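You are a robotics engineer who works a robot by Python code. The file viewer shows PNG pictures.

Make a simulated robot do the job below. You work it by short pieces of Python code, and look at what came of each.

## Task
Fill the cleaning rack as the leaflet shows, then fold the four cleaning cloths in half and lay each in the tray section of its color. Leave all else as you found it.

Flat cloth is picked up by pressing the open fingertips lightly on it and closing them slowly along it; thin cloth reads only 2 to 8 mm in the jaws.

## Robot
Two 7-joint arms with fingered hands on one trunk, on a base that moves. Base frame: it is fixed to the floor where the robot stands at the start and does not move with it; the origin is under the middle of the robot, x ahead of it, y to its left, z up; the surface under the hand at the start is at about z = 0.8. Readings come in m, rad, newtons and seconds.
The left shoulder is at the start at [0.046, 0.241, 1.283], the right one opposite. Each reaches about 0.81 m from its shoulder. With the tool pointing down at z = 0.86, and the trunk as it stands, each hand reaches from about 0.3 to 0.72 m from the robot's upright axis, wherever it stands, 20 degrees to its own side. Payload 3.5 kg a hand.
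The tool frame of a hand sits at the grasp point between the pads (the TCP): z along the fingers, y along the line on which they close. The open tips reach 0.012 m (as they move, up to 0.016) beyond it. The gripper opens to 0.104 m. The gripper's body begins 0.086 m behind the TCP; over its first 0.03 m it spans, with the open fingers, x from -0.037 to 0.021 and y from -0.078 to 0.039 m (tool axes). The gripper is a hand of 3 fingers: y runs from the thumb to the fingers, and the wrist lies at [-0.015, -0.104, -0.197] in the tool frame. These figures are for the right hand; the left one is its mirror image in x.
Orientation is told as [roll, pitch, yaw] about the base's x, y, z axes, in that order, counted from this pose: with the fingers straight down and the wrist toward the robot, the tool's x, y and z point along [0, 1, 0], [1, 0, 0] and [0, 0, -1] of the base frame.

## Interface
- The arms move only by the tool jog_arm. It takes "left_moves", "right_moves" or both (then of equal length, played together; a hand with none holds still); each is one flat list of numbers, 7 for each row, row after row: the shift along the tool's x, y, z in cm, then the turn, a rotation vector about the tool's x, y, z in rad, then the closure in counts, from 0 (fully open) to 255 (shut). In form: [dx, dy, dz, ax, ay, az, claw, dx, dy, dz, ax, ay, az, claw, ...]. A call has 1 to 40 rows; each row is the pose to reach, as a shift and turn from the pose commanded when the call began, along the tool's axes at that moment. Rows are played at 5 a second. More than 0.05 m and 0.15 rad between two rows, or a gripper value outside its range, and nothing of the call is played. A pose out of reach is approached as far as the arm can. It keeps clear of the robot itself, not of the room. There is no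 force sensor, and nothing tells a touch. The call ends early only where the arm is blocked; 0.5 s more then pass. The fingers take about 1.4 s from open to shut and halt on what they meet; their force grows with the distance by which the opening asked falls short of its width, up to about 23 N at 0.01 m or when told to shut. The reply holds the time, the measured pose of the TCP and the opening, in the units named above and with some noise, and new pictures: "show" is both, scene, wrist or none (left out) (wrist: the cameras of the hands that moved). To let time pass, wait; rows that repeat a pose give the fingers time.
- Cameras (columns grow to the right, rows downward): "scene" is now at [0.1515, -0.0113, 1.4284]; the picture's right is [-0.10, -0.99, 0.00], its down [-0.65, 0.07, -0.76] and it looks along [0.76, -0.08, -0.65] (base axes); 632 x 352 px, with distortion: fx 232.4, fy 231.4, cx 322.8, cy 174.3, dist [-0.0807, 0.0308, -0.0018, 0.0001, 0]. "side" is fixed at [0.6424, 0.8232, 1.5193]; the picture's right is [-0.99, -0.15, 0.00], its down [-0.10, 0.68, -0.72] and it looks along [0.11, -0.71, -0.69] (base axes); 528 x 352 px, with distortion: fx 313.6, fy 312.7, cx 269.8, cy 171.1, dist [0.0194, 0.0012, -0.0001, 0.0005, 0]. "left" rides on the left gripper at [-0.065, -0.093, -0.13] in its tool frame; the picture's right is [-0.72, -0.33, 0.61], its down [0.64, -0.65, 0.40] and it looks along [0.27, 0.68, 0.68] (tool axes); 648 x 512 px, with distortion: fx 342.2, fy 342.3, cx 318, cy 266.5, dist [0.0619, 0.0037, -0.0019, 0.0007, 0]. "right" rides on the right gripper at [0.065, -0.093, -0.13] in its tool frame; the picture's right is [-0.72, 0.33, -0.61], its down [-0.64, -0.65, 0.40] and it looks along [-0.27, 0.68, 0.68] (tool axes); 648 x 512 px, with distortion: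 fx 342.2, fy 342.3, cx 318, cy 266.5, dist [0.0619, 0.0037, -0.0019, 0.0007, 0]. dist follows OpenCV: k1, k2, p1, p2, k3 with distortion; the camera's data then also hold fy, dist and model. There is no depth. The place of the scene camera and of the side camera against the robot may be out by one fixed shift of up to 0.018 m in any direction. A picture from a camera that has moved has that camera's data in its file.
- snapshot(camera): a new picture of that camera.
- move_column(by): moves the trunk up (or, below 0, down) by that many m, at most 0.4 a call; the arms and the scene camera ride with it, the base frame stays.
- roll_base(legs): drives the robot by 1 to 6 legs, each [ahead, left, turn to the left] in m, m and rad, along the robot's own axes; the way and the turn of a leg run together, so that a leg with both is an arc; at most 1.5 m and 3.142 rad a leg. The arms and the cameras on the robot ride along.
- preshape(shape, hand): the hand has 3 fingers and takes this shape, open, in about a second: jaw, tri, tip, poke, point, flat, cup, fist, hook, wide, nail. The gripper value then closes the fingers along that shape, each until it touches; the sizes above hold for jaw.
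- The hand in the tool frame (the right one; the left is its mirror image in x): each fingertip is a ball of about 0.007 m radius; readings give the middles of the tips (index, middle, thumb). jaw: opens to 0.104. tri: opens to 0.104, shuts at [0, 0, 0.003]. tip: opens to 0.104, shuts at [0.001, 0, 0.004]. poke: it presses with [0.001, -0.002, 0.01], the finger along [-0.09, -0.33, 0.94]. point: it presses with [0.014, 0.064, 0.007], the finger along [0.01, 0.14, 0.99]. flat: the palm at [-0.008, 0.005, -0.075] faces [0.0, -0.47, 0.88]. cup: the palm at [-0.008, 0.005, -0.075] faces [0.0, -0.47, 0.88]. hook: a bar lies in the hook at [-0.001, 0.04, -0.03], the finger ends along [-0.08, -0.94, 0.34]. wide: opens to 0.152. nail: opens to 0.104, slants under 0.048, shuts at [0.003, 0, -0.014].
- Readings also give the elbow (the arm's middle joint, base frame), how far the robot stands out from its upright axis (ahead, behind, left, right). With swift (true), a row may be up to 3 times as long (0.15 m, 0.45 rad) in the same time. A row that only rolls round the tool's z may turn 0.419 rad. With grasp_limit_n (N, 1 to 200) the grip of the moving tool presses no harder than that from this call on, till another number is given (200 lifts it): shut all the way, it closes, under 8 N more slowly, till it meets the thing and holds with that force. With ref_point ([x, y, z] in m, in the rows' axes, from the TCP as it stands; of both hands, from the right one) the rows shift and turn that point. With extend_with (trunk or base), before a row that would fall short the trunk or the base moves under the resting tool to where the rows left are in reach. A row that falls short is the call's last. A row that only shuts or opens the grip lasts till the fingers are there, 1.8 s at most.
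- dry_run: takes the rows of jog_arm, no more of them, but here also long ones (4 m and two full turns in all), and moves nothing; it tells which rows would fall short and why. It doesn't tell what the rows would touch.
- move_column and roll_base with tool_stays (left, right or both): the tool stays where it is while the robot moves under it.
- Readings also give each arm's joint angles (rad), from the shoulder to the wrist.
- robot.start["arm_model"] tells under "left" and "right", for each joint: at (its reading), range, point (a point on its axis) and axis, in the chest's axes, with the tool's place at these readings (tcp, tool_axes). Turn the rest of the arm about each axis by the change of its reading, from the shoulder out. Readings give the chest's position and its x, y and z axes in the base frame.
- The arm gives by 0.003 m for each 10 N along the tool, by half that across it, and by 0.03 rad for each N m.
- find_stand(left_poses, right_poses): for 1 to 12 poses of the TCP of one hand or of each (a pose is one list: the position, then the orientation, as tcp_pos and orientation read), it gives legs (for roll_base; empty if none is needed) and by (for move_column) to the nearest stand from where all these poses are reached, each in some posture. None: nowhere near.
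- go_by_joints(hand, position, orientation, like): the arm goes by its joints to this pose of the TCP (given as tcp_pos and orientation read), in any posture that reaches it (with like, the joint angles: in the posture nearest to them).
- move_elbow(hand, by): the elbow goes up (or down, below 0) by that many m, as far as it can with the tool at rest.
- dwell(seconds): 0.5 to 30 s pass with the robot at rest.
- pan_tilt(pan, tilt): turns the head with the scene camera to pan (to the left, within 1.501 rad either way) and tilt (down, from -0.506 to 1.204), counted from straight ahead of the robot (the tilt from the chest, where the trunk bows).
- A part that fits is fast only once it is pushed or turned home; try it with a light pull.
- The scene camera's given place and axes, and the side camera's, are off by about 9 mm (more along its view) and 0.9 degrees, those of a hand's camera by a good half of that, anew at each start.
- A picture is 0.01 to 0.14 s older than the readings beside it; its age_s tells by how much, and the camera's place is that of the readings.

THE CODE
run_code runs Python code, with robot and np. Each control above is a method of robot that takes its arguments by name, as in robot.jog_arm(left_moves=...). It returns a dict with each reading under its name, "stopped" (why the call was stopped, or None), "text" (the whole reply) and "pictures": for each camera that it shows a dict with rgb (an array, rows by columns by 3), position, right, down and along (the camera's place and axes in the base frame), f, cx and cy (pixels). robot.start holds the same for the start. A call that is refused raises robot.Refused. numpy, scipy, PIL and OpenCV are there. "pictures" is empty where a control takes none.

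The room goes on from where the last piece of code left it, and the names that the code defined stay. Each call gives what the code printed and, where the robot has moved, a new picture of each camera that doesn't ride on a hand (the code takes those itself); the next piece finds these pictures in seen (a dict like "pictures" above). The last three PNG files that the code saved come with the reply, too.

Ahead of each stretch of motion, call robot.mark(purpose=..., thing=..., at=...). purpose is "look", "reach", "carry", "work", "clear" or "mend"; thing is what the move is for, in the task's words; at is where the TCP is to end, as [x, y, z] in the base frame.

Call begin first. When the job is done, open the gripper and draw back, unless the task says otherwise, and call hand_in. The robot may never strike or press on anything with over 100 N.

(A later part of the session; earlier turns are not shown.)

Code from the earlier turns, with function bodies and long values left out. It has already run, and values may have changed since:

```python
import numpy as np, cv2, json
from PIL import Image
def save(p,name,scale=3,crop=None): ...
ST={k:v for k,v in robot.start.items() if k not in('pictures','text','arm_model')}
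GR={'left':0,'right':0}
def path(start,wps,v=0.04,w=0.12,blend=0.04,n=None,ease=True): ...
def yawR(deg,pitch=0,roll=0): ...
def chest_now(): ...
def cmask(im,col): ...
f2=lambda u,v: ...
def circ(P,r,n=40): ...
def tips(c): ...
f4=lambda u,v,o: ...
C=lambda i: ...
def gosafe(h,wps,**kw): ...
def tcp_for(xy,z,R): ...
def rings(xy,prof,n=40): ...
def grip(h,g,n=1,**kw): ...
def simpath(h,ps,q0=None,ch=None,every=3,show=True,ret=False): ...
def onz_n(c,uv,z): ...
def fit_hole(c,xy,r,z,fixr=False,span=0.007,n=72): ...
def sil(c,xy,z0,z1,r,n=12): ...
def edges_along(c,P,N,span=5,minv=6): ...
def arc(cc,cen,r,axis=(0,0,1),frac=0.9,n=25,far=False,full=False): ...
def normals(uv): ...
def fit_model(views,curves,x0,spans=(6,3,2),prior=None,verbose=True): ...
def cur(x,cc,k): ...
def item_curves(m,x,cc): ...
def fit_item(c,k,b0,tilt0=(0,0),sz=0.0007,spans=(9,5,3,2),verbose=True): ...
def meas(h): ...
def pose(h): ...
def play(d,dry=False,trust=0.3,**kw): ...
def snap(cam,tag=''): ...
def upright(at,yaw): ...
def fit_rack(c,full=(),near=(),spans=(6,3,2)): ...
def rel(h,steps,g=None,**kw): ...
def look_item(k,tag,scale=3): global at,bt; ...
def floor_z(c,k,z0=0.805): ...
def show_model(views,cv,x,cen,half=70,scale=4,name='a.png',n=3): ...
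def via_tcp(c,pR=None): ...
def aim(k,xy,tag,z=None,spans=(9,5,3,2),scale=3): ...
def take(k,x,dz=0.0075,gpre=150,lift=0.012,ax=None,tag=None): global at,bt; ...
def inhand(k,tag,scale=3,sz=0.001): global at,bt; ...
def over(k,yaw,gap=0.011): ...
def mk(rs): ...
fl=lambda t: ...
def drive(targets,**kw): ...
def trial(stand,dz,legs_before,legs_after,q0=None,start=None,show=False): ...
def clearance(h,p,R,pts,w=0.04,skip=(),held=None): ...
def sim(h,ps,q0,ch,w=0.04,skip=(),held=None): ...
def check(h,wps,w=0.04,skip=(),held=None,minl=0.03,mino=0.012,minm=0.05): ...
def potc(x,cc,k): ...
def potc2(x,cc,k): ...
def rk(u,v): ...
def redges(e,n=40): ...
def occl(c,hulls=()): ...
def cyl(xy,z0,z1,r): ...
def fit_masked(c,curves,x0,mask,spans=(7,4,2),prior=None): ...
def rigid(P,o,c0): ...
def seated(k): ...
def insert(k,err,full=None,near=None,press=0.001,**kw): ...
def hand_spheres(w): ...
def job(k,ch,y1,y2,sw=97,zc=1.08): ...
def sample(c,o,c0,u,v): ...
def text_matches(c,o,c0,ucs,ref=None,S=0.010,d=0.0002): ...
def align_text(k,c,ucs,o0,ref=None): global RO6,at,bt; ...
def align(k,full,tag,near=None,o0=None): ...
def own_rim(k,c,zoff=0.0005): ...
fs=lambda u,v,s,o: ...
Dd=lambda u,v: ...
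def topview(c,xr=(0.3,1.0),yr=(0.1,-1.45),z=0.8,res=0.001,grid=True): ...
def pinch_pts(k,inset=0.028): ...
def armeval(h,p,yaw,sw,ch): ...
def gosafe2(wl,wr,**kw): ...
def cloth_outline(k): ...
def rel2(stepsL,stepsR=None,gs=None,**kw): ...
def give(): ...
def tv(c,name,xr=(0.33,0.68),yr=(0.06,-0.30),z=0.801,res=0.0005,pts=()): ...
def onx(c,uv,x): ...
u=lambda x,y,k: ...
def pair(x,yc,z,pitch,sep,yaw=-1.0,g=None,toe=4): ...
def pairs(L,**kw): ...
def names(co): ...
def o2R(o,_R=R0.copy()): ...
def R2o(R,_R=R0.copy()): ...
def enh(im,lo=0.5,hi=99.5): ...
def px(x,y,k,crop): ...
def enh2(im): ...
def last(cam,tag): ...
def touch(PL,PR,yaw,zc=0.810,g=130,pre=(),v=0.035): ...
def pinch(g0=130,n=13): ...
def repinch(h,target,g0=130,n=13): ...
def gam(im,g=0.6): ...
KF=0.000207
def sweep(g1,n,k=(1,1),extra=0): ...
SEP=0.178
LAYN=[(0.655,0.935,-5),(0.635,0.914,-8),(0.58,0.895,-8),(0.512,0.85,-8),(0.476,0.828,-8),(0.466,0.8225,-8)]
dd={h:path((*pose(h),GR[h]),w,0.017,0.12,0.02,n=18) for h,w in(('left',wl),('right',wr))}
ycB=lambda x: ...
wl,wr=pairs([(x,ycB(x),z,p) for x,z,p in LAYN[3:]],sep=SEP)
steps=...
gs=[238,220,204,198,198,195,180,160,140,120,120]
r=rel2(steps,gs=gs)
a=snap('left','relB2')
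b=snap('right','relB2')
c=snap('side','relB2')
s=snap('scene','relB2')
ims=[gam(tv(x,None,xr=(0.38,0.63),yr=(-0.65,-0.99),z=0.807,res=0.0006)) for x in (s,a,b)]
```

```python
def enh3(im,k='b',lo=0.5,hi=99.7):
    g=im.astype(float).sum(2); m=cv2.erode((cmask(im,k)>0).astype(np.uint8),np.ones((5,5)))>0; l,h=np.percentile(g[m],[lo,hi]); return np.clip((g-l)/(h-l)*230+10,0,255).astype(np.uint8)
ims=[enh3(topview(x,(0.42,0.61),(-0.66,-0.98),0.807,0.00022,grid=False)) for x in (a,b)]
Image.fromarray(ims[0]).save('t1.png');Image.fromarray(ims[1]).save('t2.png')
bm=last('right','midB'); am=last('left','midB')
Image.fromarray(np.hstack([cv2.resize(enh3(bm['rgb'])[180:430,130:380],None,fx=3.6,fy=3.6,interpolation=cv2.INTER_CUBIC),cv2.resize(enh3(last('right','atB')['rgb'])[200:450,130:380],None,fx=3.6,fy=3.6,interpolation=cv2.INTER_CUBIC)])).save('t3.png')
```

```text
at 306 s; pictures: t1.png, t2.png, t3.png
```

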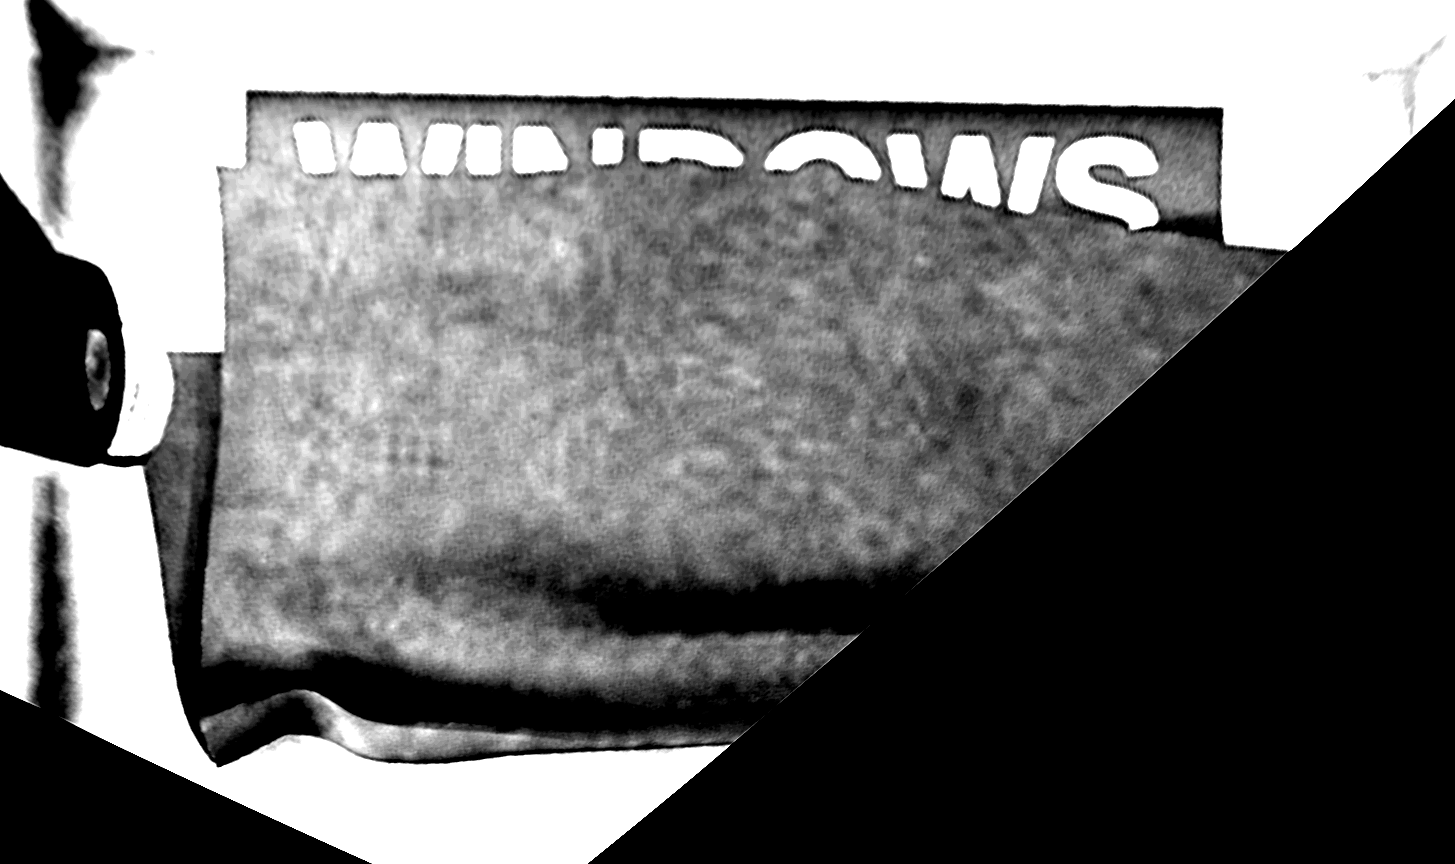

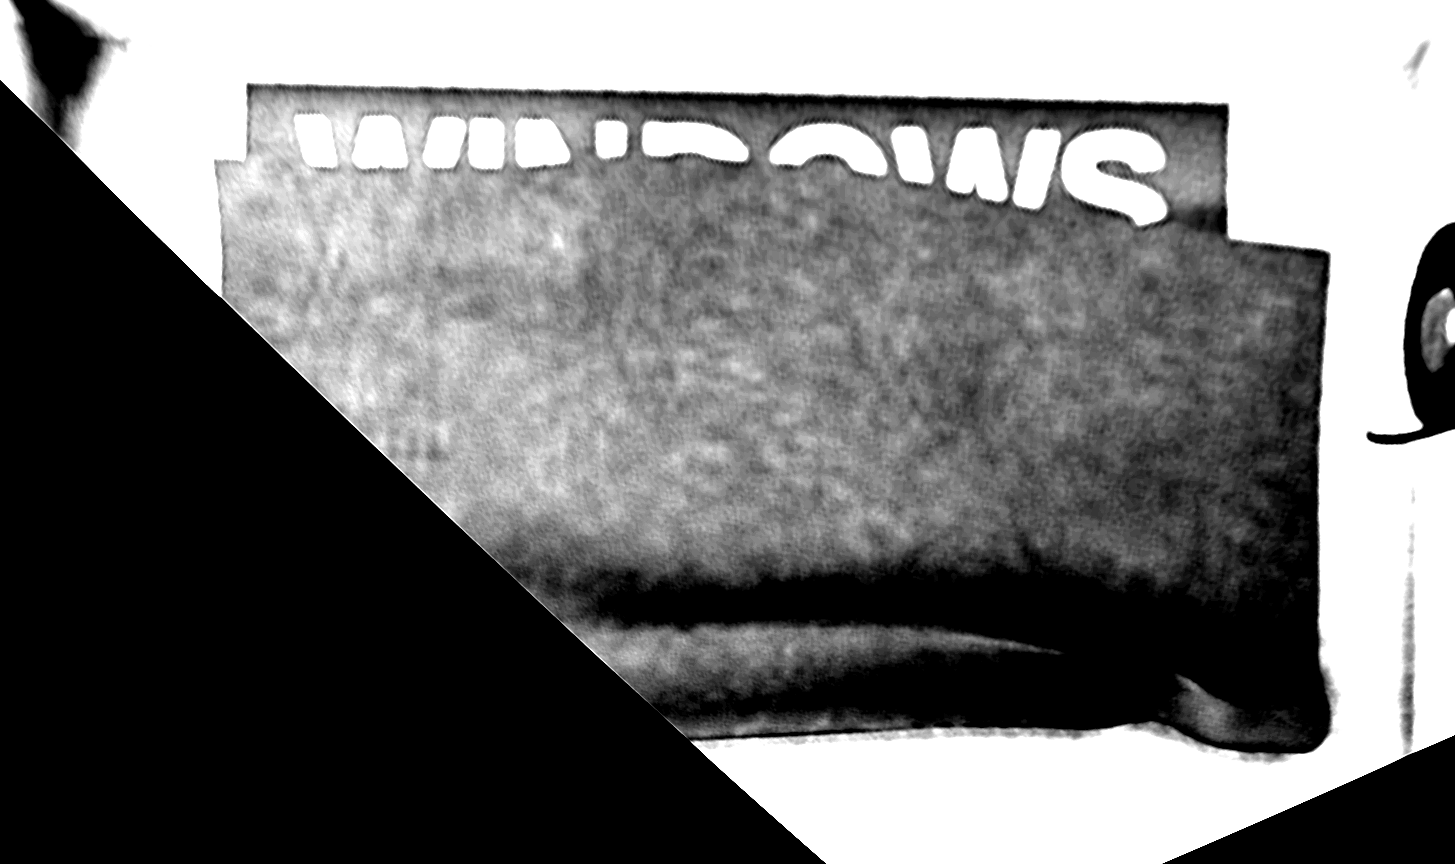

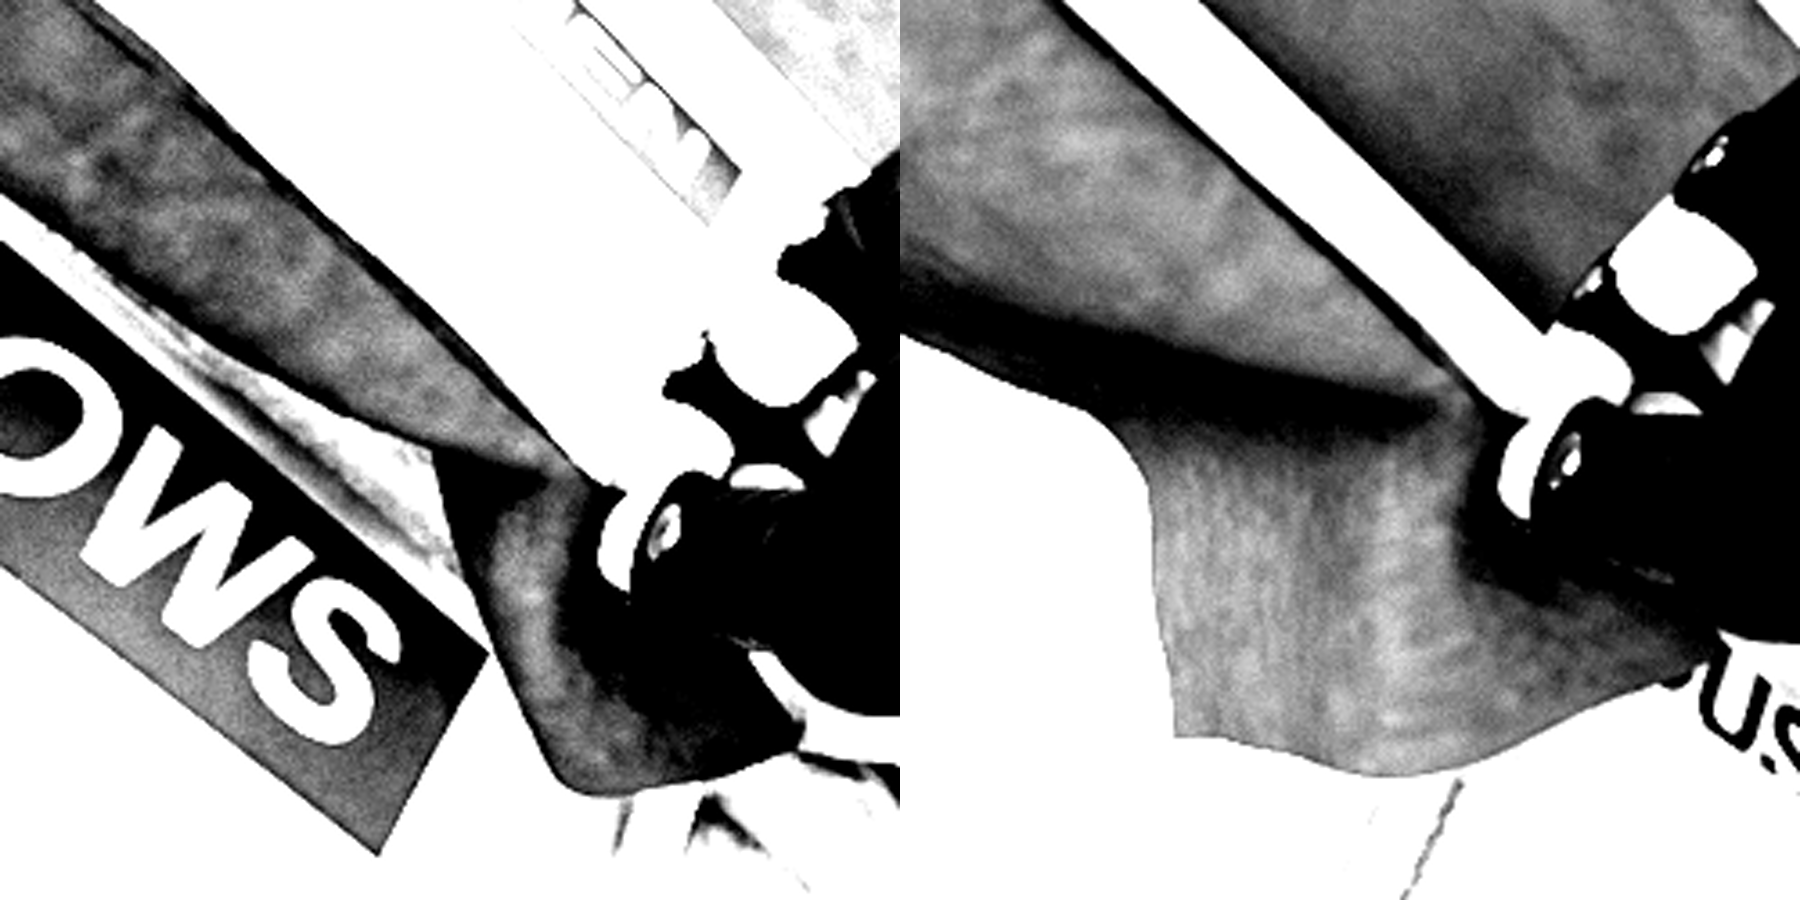

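```python
def tvpx(u_,v_,x1,y0,res): return np.array([x1-v_*res,y0-u_*res])
print('topL',tvpx(217,163,0.61,-0.66,0.00022),'topR',tvpx(1329,254,0.61,-0.66,0.00022))
PLb=np.array([0.5505,-0.7245]); PRb=np.array([0.5315,-0.945]); GOb=191
for h,P_,sg in(('left',PLb,1),('right',PRb,-1)):
    yy=-0.822+sg*0.11
    w=[(np.r_[P_,0.814],yawR(-5,0),GOb),([0.56,yy,0.93],yawR(-1,-6),255),([0.61,yy,1.06],yawR(-1,-15),255),([0.60,yy,1.03],None,None),([0.43,yy,0.905],yawR(-1,-12),None),([0.46,yy,0.905],None,None),([0.55,yy,0.823],yawR(-1,0),None)]
    ps=path((*pose(h),GR[h]),w,0.045,0.12,0.005); print(len(ps),sim(h,ps,ST[h+'_joint angles'],chest_now())[1])
    dd[h]=path((*pose(h),GR[h]),w,0.045,0.12,0.005,n=30)
t=play(dd,dry=True)
```

```text
topL [ 0.5741 -0.7077] topR [ 0.5541 -0.9524]
19 leaf 0.479(20) obj 0.622(purple 20) m 0.18 e 0.000 sw 83 d 0.420
19 leaf 0.914(11) obj 0.989(purple 11) m 0.17 e 0.000 sw 35 d 0.418
every row is in reach
left fingertips at the last pose, as now bent (base frame): [[0.585, -0.718, 0.819], [0.585, -0.701, 0.819], [0.515, -0.711, 0.82]]
right fingertips at the last pose, as now bent (base frame): [[0.584, -0.927, 0.819], [0.584, -0.944, 0.819], [0.515, -0.931, 0.82]]
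at 306 s; pictures: scene, side
```

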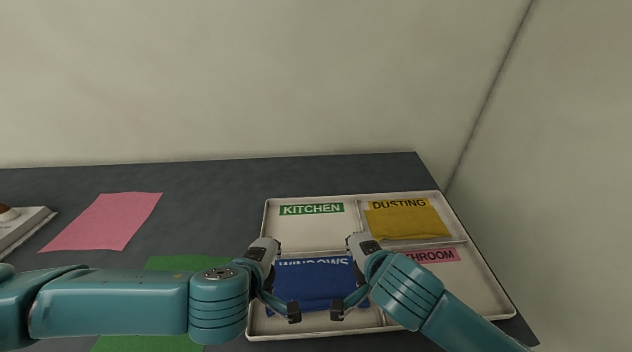

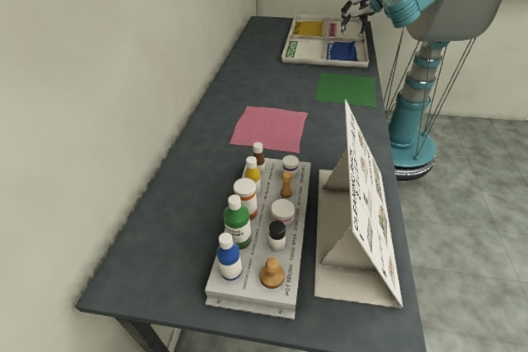

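```python
robot.mark(purpose='mend',thing='blue cloth',at=[0.541,-0.835,0.814])
Rq=yawR(-5,0)
wl=[(np.r_[PLb,0.87],Rq,GOb),(np.r_[PLb,0.825],Rq,GOb)]; wr=[(np.r_[PRb,0.87],Rq,GOb),(np.r_[PRb,0.825],Rq,GOb)]
r=gosafe2(wl,wr,v=0.03,blend=0.025); give()
a=snap('left','hovB4');b=snap('right','hovB4')
print(np.round(tips(a),4),np.round(tips(b),4))
Image.fromarray(np.hstack([gam(a['rgb']),gam(b['rgb'])])).save('lr.png')
Image.fromarray(np.hstack([gam(tv(a,None,xr=(0.48,0.62),yr=(-0.66,-0.80),z=0.807,res=0.0002,pts=tips(a)+[[0.5741,-0.7077]])),gam(tv(b,None,xr=(0.48,0.62),yr=(-0.86,-1.0),z=0.807,res=0.0002,pts=tips(b)+[[0.5541,-0.9524]]))])).save('t1.png')
```

```text
left cmd [ 0.5503 -0.7244  0.8244] meas [ 0.5497 -0.7243  0.8229] give mm [-0.6  0.1 -1.5] ori [0.0, 0.001, -0.088] w 0.0262 [[-0.0062, 0.0201, 0.0037], [0.0107, 0.0205, 0.004], [-0.0004, -0.0202, 0.0033]]
right cmd [ 0.5313 -0.9447  0.8241] meas [ 0.5308 -0.944   0.822 ] give mm [-0.5  0.7 -2.1] ori [-0.001, 0.0, -0.09] w 0.0267 [[0.0053, 0.0164, 0.0031], [-0.0109, 0.0186, 0.0021], [0.0001, -0.0175, 0.0025]]
[[ 0.5692 -0.7322  0.8192]
 [ 0.5711 -0.7154  0.8189]
 [ 0.5295 -0.7229  0.8196]] [[ 0.5476 -0.9402  0.8189]
 [ 0.5483 -0.9565  0.8199]
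 [ 0.5134 -0.9423  0.8195]]
at 308 s; pictures: scene, side, lr.png, t1.png
```

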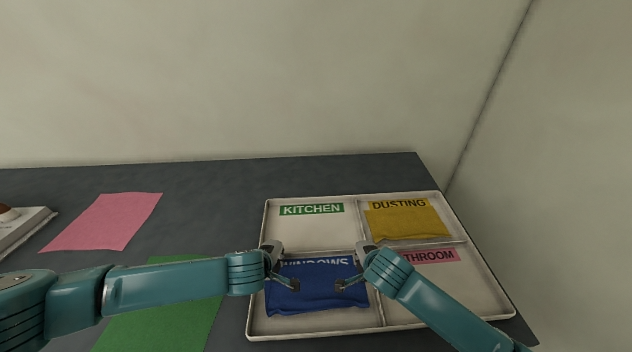

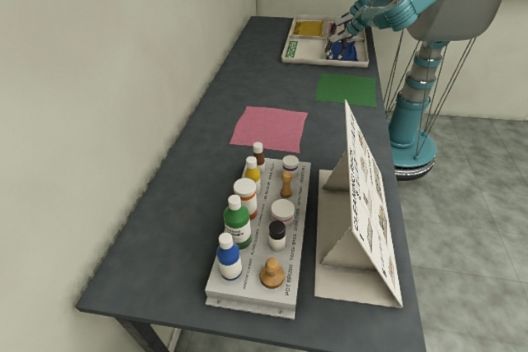

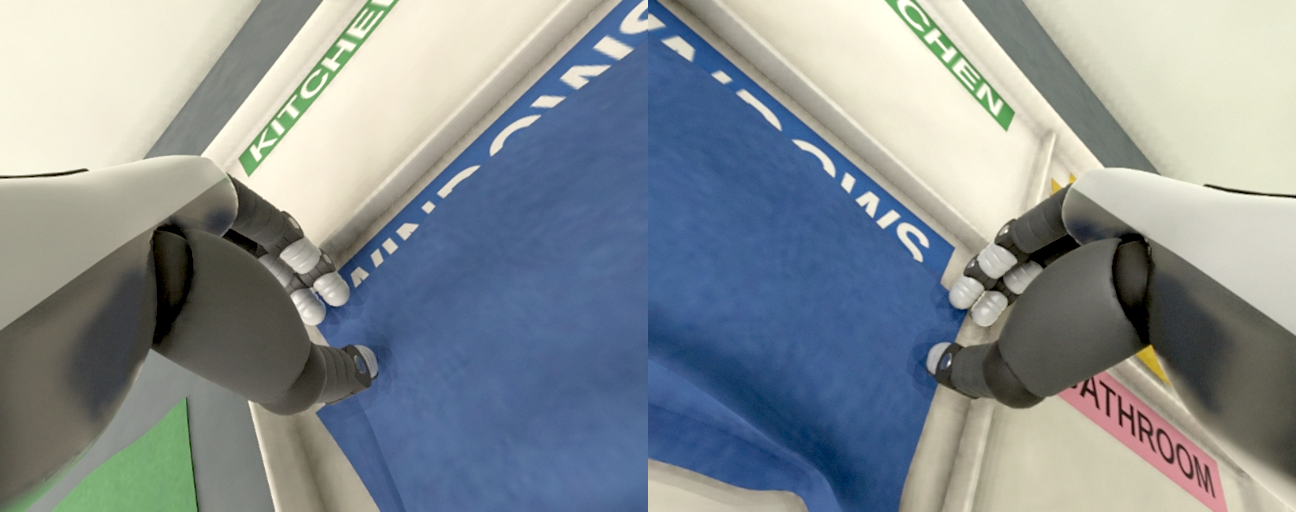

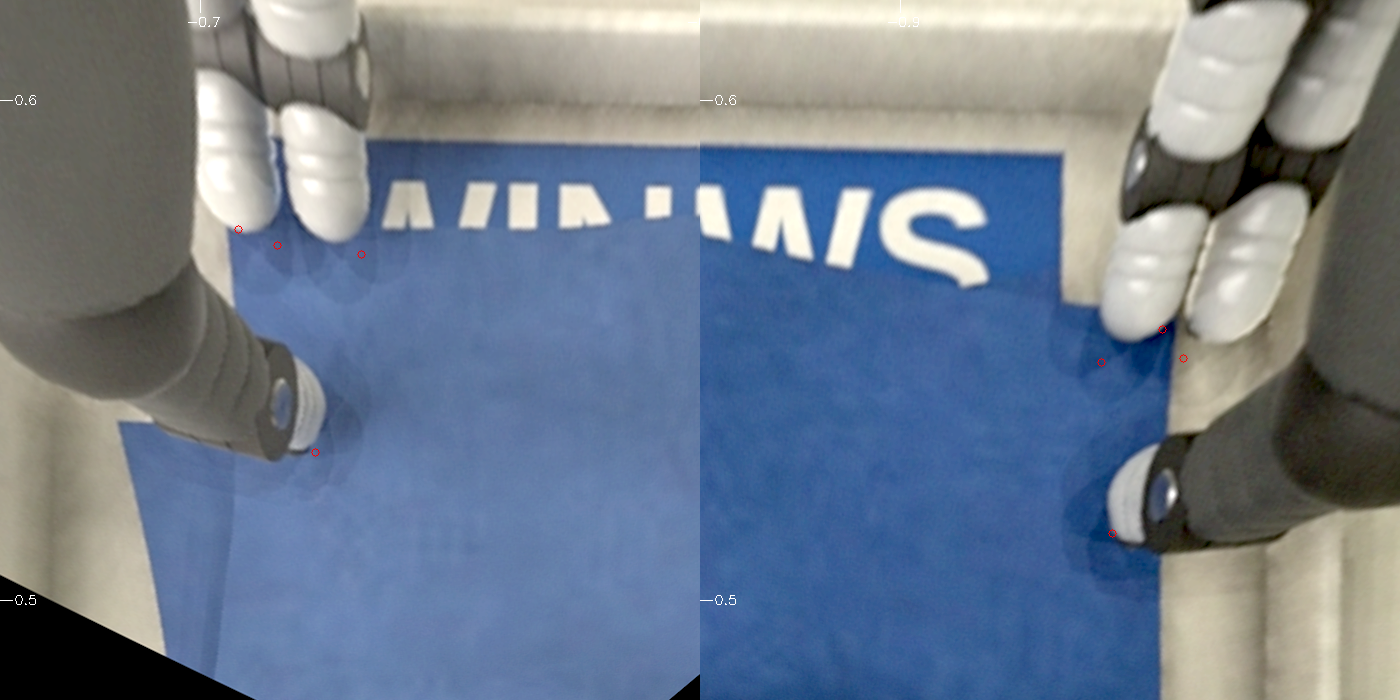

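```python
d={'left':[(np.array([0.5505,-0.7245,z]),Rq,GOb) for z in(0.819,0.8155,0.8137)],'right':[(np.array([0.5345,-0.9475,z]),Rq,g) for z,g in((0.821,186),(0.816,186),(0.8137,186))]}
r=play(d,trust=0); give()
a0=snap('left','touchB4');b0=snap('right','touchB4')
print(np.round(tips(a0),4),np.round(tips(b0),4))
robot.mark(purpose='mend',thing='blue cloth',at=[0.552,-0.837,0.814])
r=sweep(255,9,k=(0.8,0.8),extra=1); give()
a=snap('left','pinB4');b=snap('right','pinB4');s=snap('scene','pinB4')
Image.fromarray(np.hstack([gam(a['rgb']),gam(b['rgb'])])).save('lr.png')
Image.fromarray(np.hstack([cv2.resize(gam(a['rgb'])[220:440,240:460],None,fx=4,fy=4,interpolation=cv2.INTER_CUBIC),cv2.resize(gam(b['rgb'])[220:440,190:410],None,fx=4,fy=4,interpolation=cv2.INTER_CUBIC)])).save('t1.png')
```

```text
left cmd [ 0.5505 -0.7245  0.8137] meas [ 0.5512 -0.7251  0.8164] give mm [ 0.7 -0.6  2.7] ori [-0.001, 0.001, -0.09] w 0.0271 [[-0.0063, 0.0199, 0.0035], [0.0107, 0.0205, 0.004], [0.0001, -0.021, 0.0038]]
right cmd [ 0.5345 -0.9475  0.8137] meas [ 0.5335 -0.9467  0.8168] give mm [-1.   0.8  3.1] ori [0.0, 0.0, -0.09] w 0.0281 [[0.0066, 0.0211, 0.0042], [-0.0104, 0.0202, 0.0038], [-0.0005, -0.0221, 0.0029]]
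[[ 0.5704 -0.7332  0.8129]
 [ 0.5726 -0.7163  0.8124]
 [ 0.5303 -0.7231  0.8126]] [[ 0.5551 -0.942   0.8126]
 [ 0.5527 -0.9589  0.813 ]
 [ 0.5114 -0.9452  0.8139]]
left cmd [ 0.5602 -0.7254  0.8137] meas [ 0.5605 -0.7259  0.8151] give mm [ 0.3 -0.5  1.4] ori [0.0, -0.001, -0.09] w 0.0031 [[-0.0092, 0.0055, 0.0021], [0.0109, 0.0043, 0.0022], [-0.0004, 0.002, -0.0012]]
right cmd [ 0.5451 -0.9484  0.8137] meas [ 0.5453 -0.9482  0.816 ] give mm [0.2 0.2 2.3] ori [0.0, -0.002, -0.09] w 0.005 [[0.0021, 0.0095, 0.0026], [-0.0106, 0.0015, -0.0006], [-0.001, -0.002, 0.0001]]
at 312 s; pictures: scene, side, lr.png, t1.png
```

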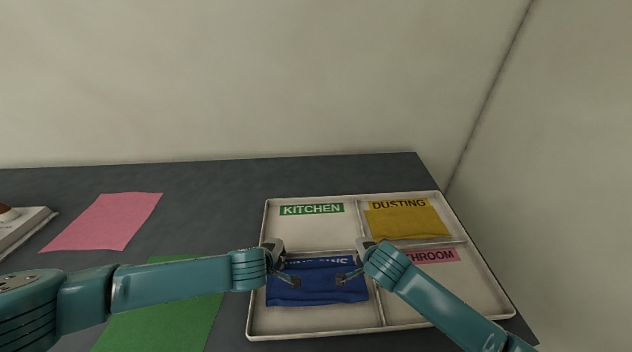

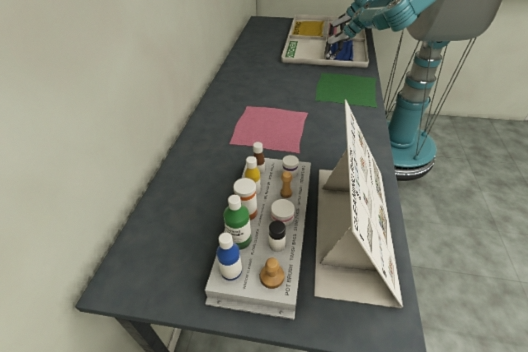

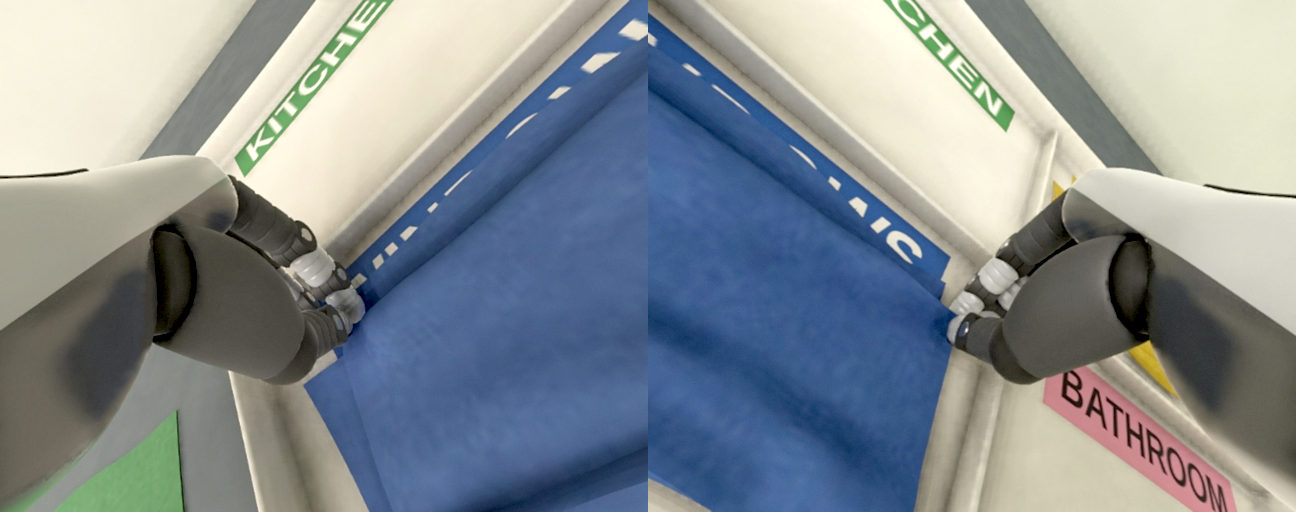

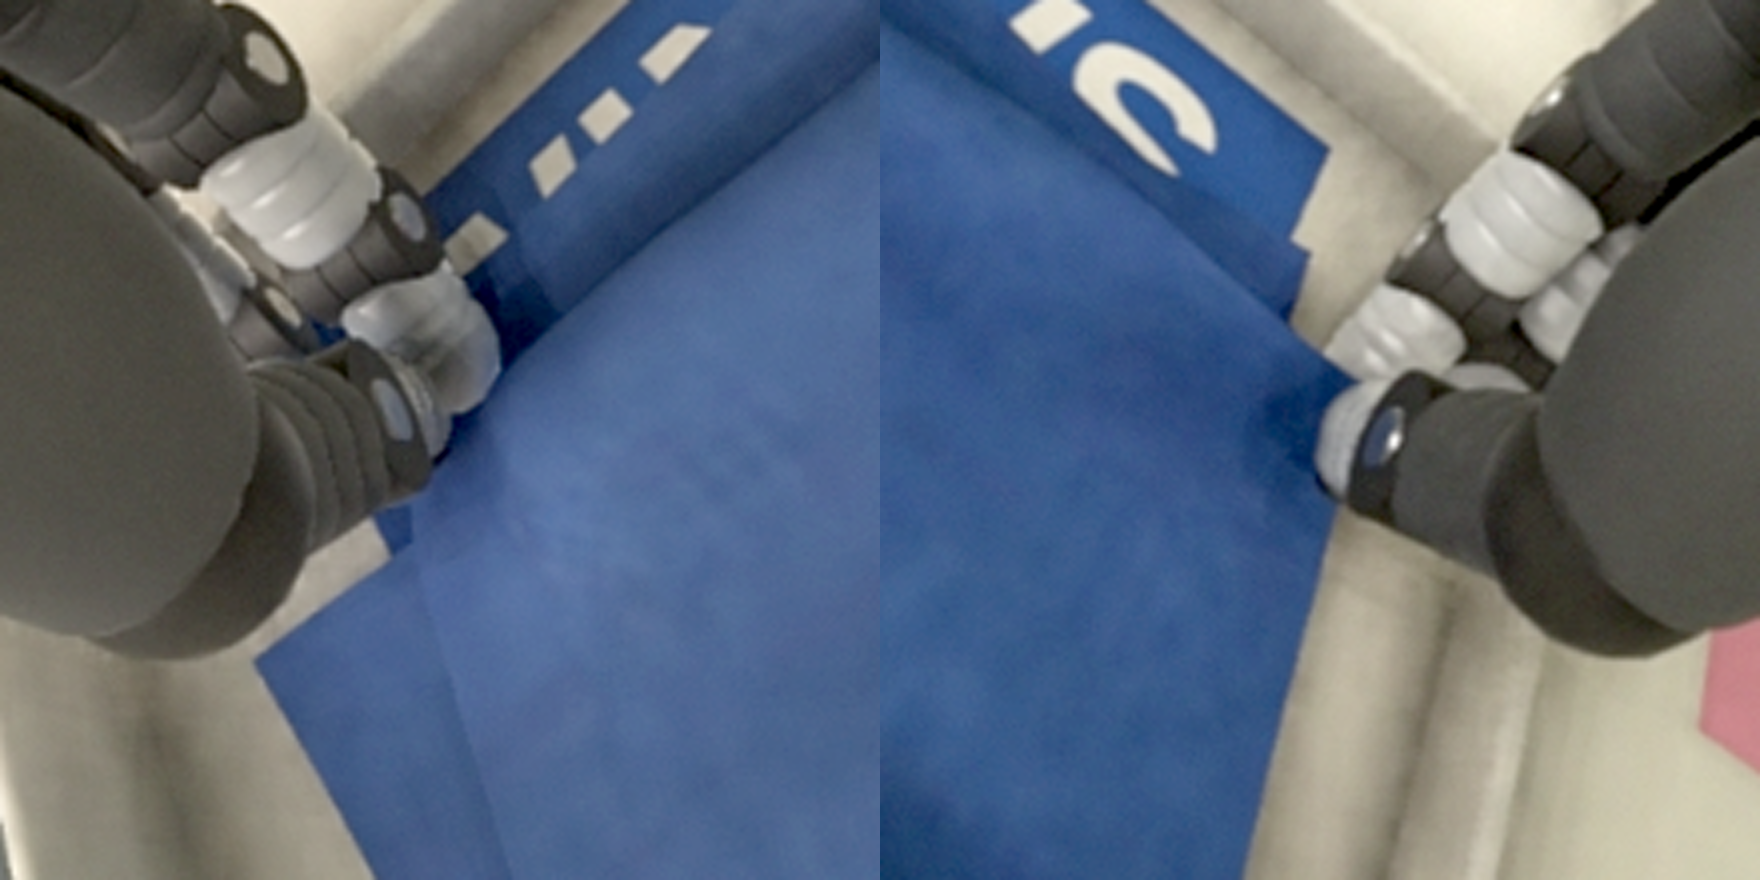

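```python
robot.mark(purpose='mend',thing='blue cloth',at=[0.545,-0.837,0.85])
r=rel2([[0,0,0.004],[-0.001,0,0.012],[-0.003,0,0.024],[-0.005,0,0.035]]); give()
a=snap('left','upB4');b=snap('right','upB4');s=snap('scene','upB4');c=snap('side','upB4')
Image.fromarray(np.hstack([gam(a['rgb']),gam(b['rgb'])])).save('lr.png')
Image.fromarray(np.hstack([cv2.resize(gam(a['rgb'])[220:440,240:460],None,fx=4,fy=4,interpolation=cv2.INTER_CUBIC),cv2.resize(gam(b['rgb'])[220:440,190:410],None,fx=4,fy=4,interpolation=cv2.INTER_CUBIC)])).save('t1.png')
save(gam(c['rgb']),'s.png',8,crop=(270,0,390,80))
```

```text
left cmd [ 0.5552 -0.7254  0.8487] meas [ 0.5553 -0.7258  0.8481] give mm [ 0.1 -0.4 -0.6] ori [0.0, 0.001, -0.09] w 0.0019 [[-0.0073, 0.0063, 0.0027], [0.0096, 0.0031, 0.0022], [-0.0004, 0.002, -0.0012]]
right cmd [ 0.5401 -0.9484  0.8487] meas [ 0.5406 -0.9489  0.8487] give mm [ 0.5 -0.5  0. ] ori [-0.001, 0.0, -0.09] w 0.0047 [[0.0021, 0.0095, 0.0026], [-0.0113, 0.0021, 0.0004], [-0.0009, -0.0012, -0.0001]]
at 314 s; pictures: scene, side, lr.png, t1.png, s.png
```

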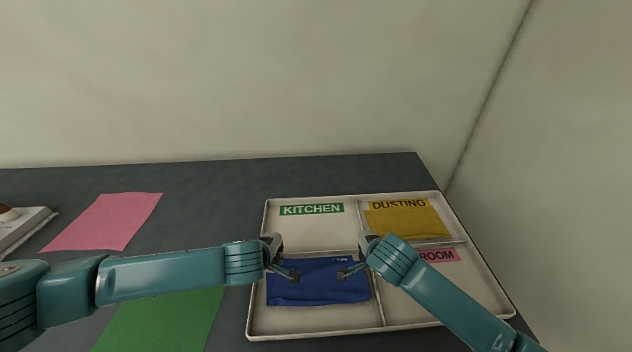

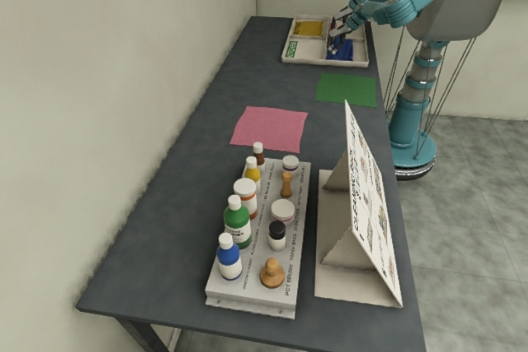

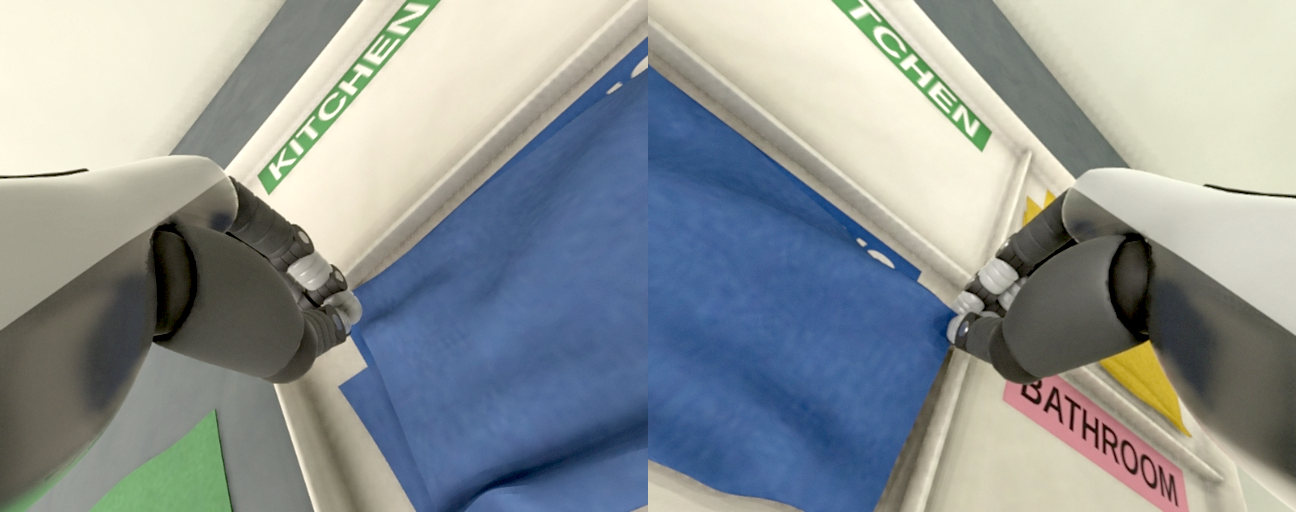

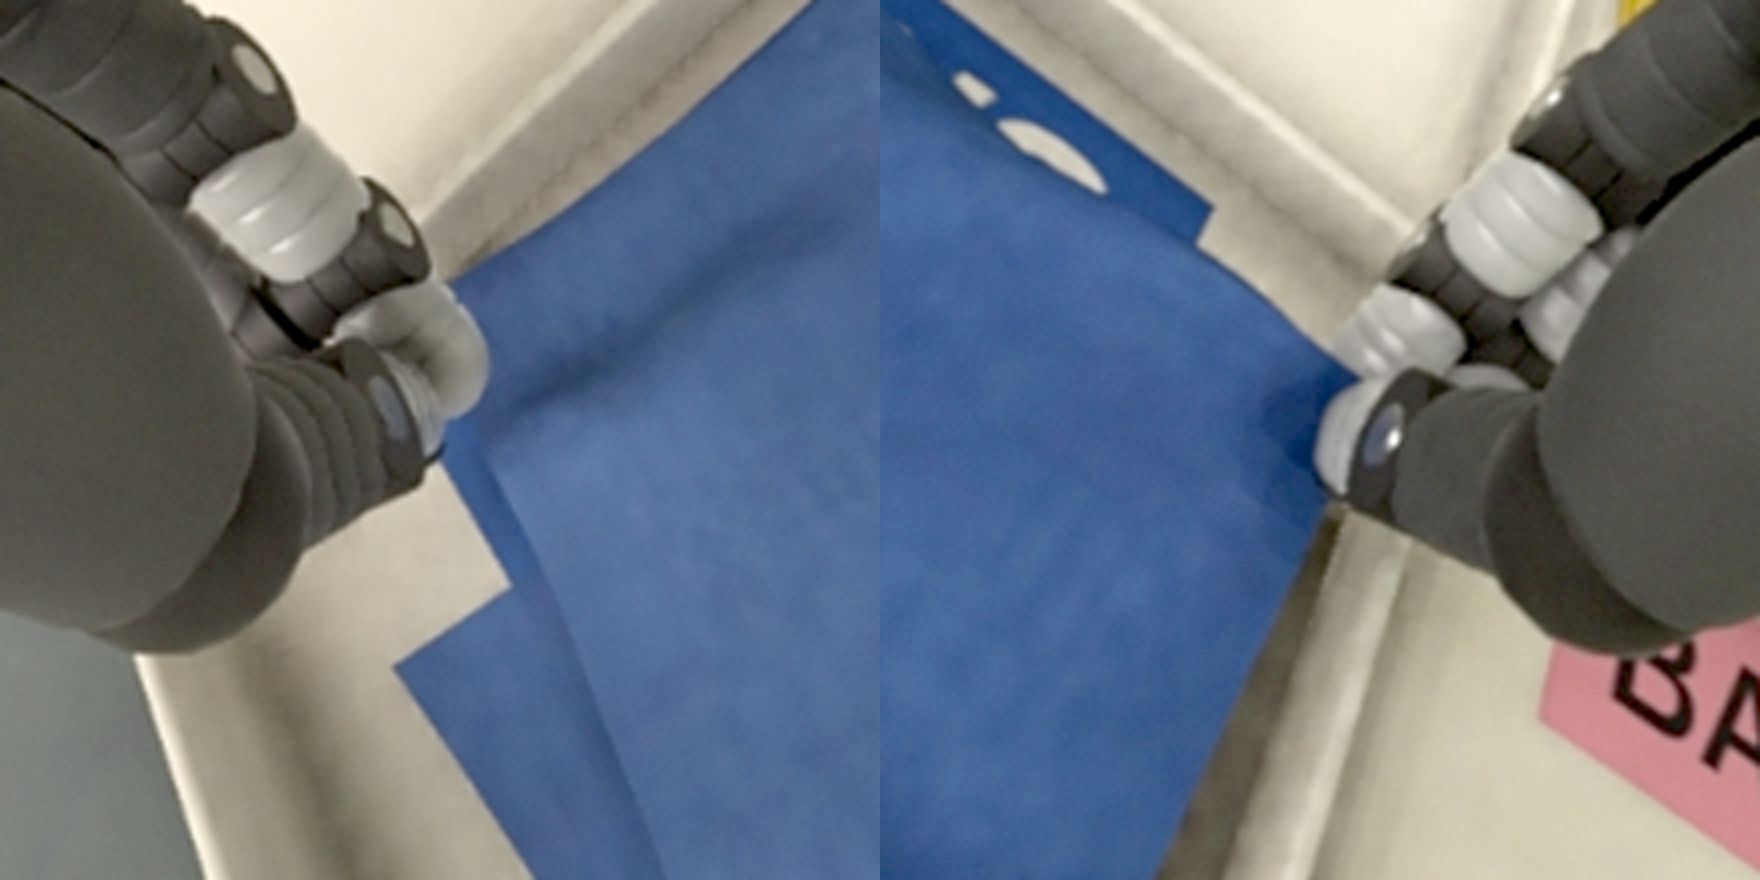

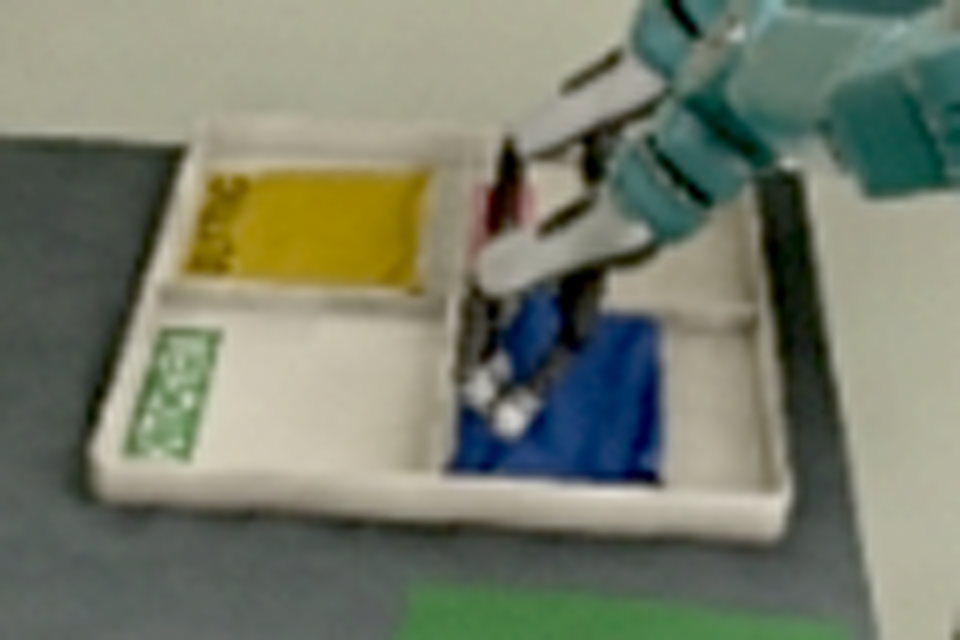

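```python
Image.fromarray(np.hstack([gam(tv(a,None,xr=(0.46,0.62),yr=(-0.66,-0.82),z=0.807,res=0.0002,pts=tips(a))),gam(tv(s,None,xr=(0.42,0.62),yr=(-0.66,-0.98),z=0.807,res=0.00025)[:800,:1100])])).save('t1.png')
Image.fromarray(enh3(topview(a,(0.46,0.62),(-0.66,-0.92),0.807,0.0002,grid=False))).save('t2.png')
```

```text
at 314 s; pictures: t1.png, t2.png
```

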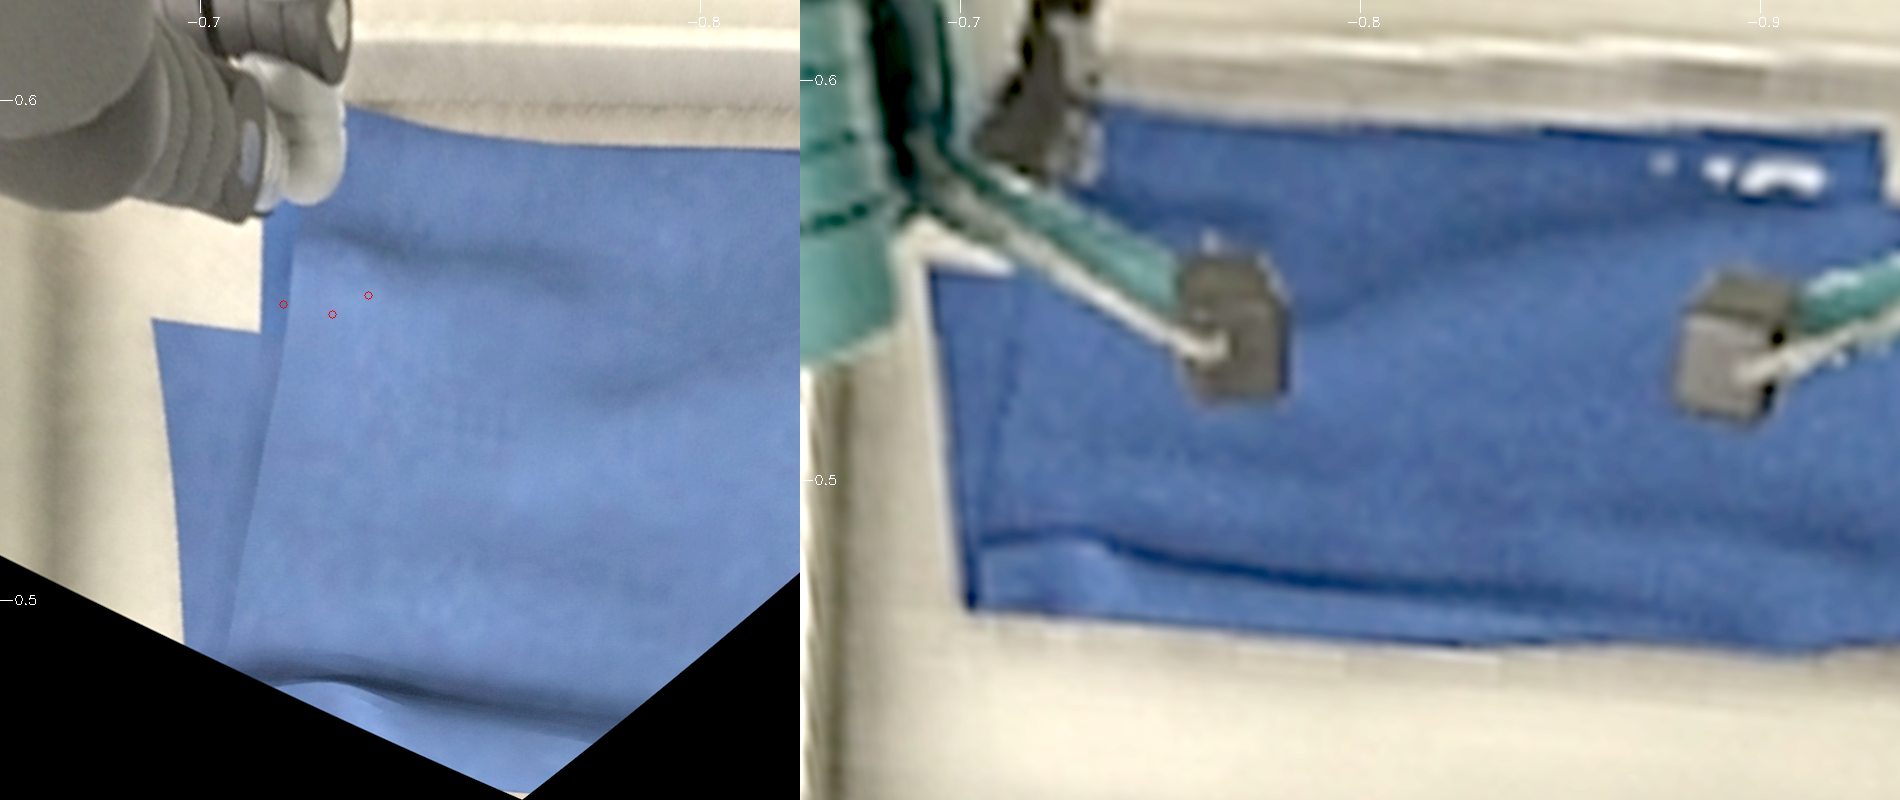

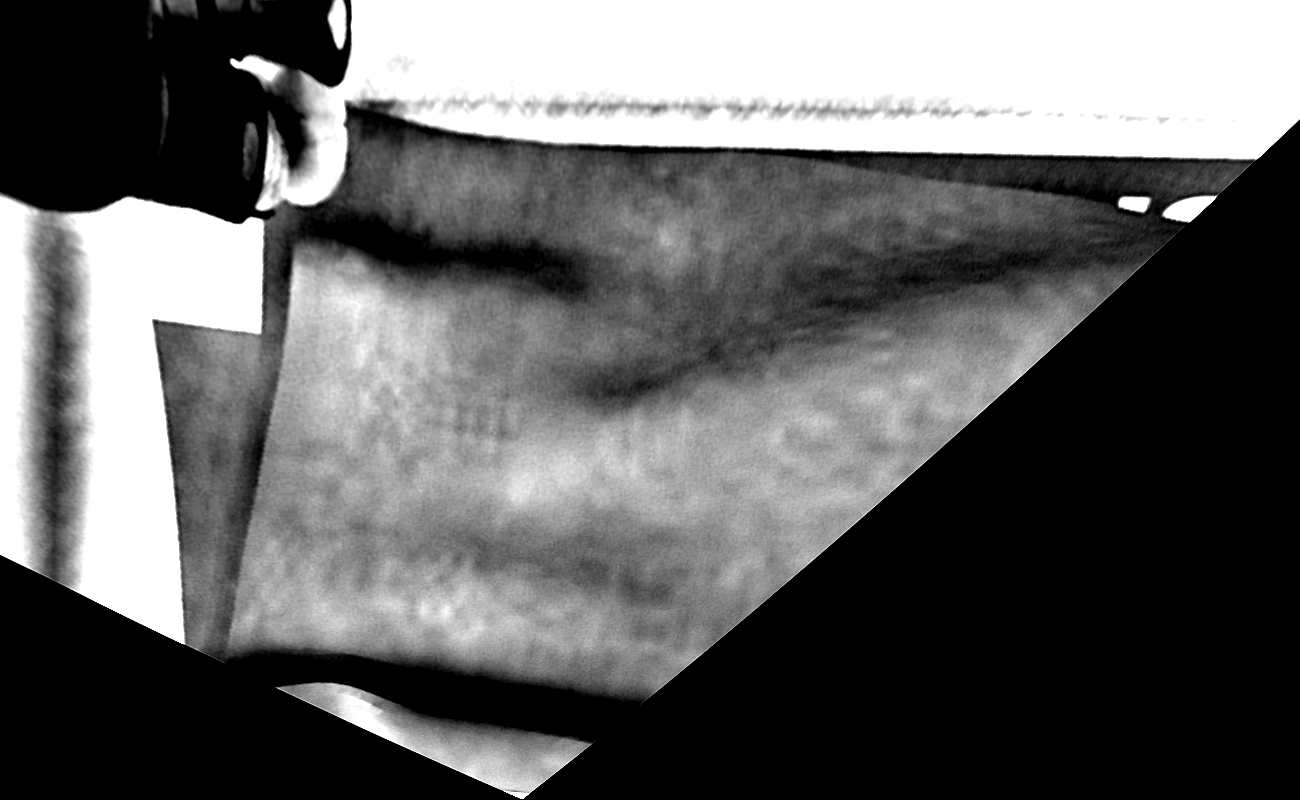

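```python
robot.mark(purpose='mend',thing='blue cloth',at=[0.578,-0.744,0.813])
p,R=pose('left'); Rl=yawR(-2,0); T_=np.array([0.5628,-0.744,0.8128]); g0=172
rows=[(p+(T_-p)*[0.2,0.2,0]+[0,0,-0.002],R,225),(p+(T_-p)*[0.6,0.6,0]+[0,0,-0.005],Rl,195),(T_+[0,0,0.022],Rl,g0),(T_+[0,0,0.011],Rl,g0),(T_+[0,0,0.003],Rl,g0),(T_,Rl,g0)]
r=play({'left':rows},trust=0); give(); a0=snap('left','touchB5'); print(np.round(tips(a0),4))
def sweep1(h,g1,n,k=1,dz=0,extra=0):
    p,R=pose(h); f=R[:,1].copy(); f[2]=0; f/=np.linalg.norm(f); g0=GR[h]
    return play({h:[(p+f*k*KF*(min(g,250)-min(g0,250))+[0,0,dz*(g-g0)/(g1-g0)],R,g) for g in list(np.linspace(g0,g1,n+1)[1:])+[g1]*extra]},trust=0)
r=sweep1('left',232,8,k=0.85); give(); a=snap('left','swB5'); print(np.round(tips(a),4))
Image.fromarray(np.hstack([cv2.resize(gam(x['rgb'])[200:440,240:480],None,fx=3.8,fy=3.8,interpolation=cv2.INTER_CUBIC) for x in(a0,a)])).save('t1.png')
c=snap('side','swB5'); save(gam(c['rgb']),'s.png',8,crop=(270,0,390,80))
```

```text
left cmd [ 0.5628 -0.744   0.8128] meas [ 0.563  -0.7444  0.8181] give mm [ 0.2 -0.4  5.3] ori [0.003, -0.019, -0.033] w 0.0334 [[-0.0066, 0.0242, 0.0036], [0.0114, 0.0207, 0.0017], [-0.0004, -0.0251, 0.0033]]
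right cmd [ 0.5401 -0.9484  0.8487] meas [ 0.5388 -0.9489  0.8515] give mm [-1.3 -0.5  2.8] ori [-0.001, -0.002, -0.09] w 0.0047 [[0.0021, 0.0095, 0.0026], [-0.0113, 0.0021, 0.0004], [-0.0009, -0.0012, -0.0001]]
[[ 0.587  -0.7518  0.8149]
 [ 0.5841 -0.7337  0.8168]
 [ 0.538  -0.744   0.8143]]
left cmd [ 0.5734 -0.7444  0.8128] meas [ 0.5778 -0.7455  0.8194] give mm [ 4.4 -1.1  6.6] ori [0.001, -0.017, -0.036] w 0.0103 [[-0.0063, 0.0074, 0.0026], [0.0114, 0.0079, 0.0003], [0.0, -0.0035, -0.0001]]
right cmd [ 0.5401 -0.9484  0.8487] meas [ 0.5392 -0.949   0.8517] give mm [-0.9 -0.6  3. ] ori [-0.001, 0.0, -0.09] w 0.0047 [[0.0021, 0.0095, 0.0026], [-0.0113, 0.0021, 0.0004], [-0.0009, -0.0012, -0.0001]]
[[ 0.585  -0.7521  0.8169]
 [ 0.5861 -0.7344  0.8192]
 [ 0.5743 -0.7454  0.8194]]
at 318 s; pictures: scene, side, t1.png, s.png
```

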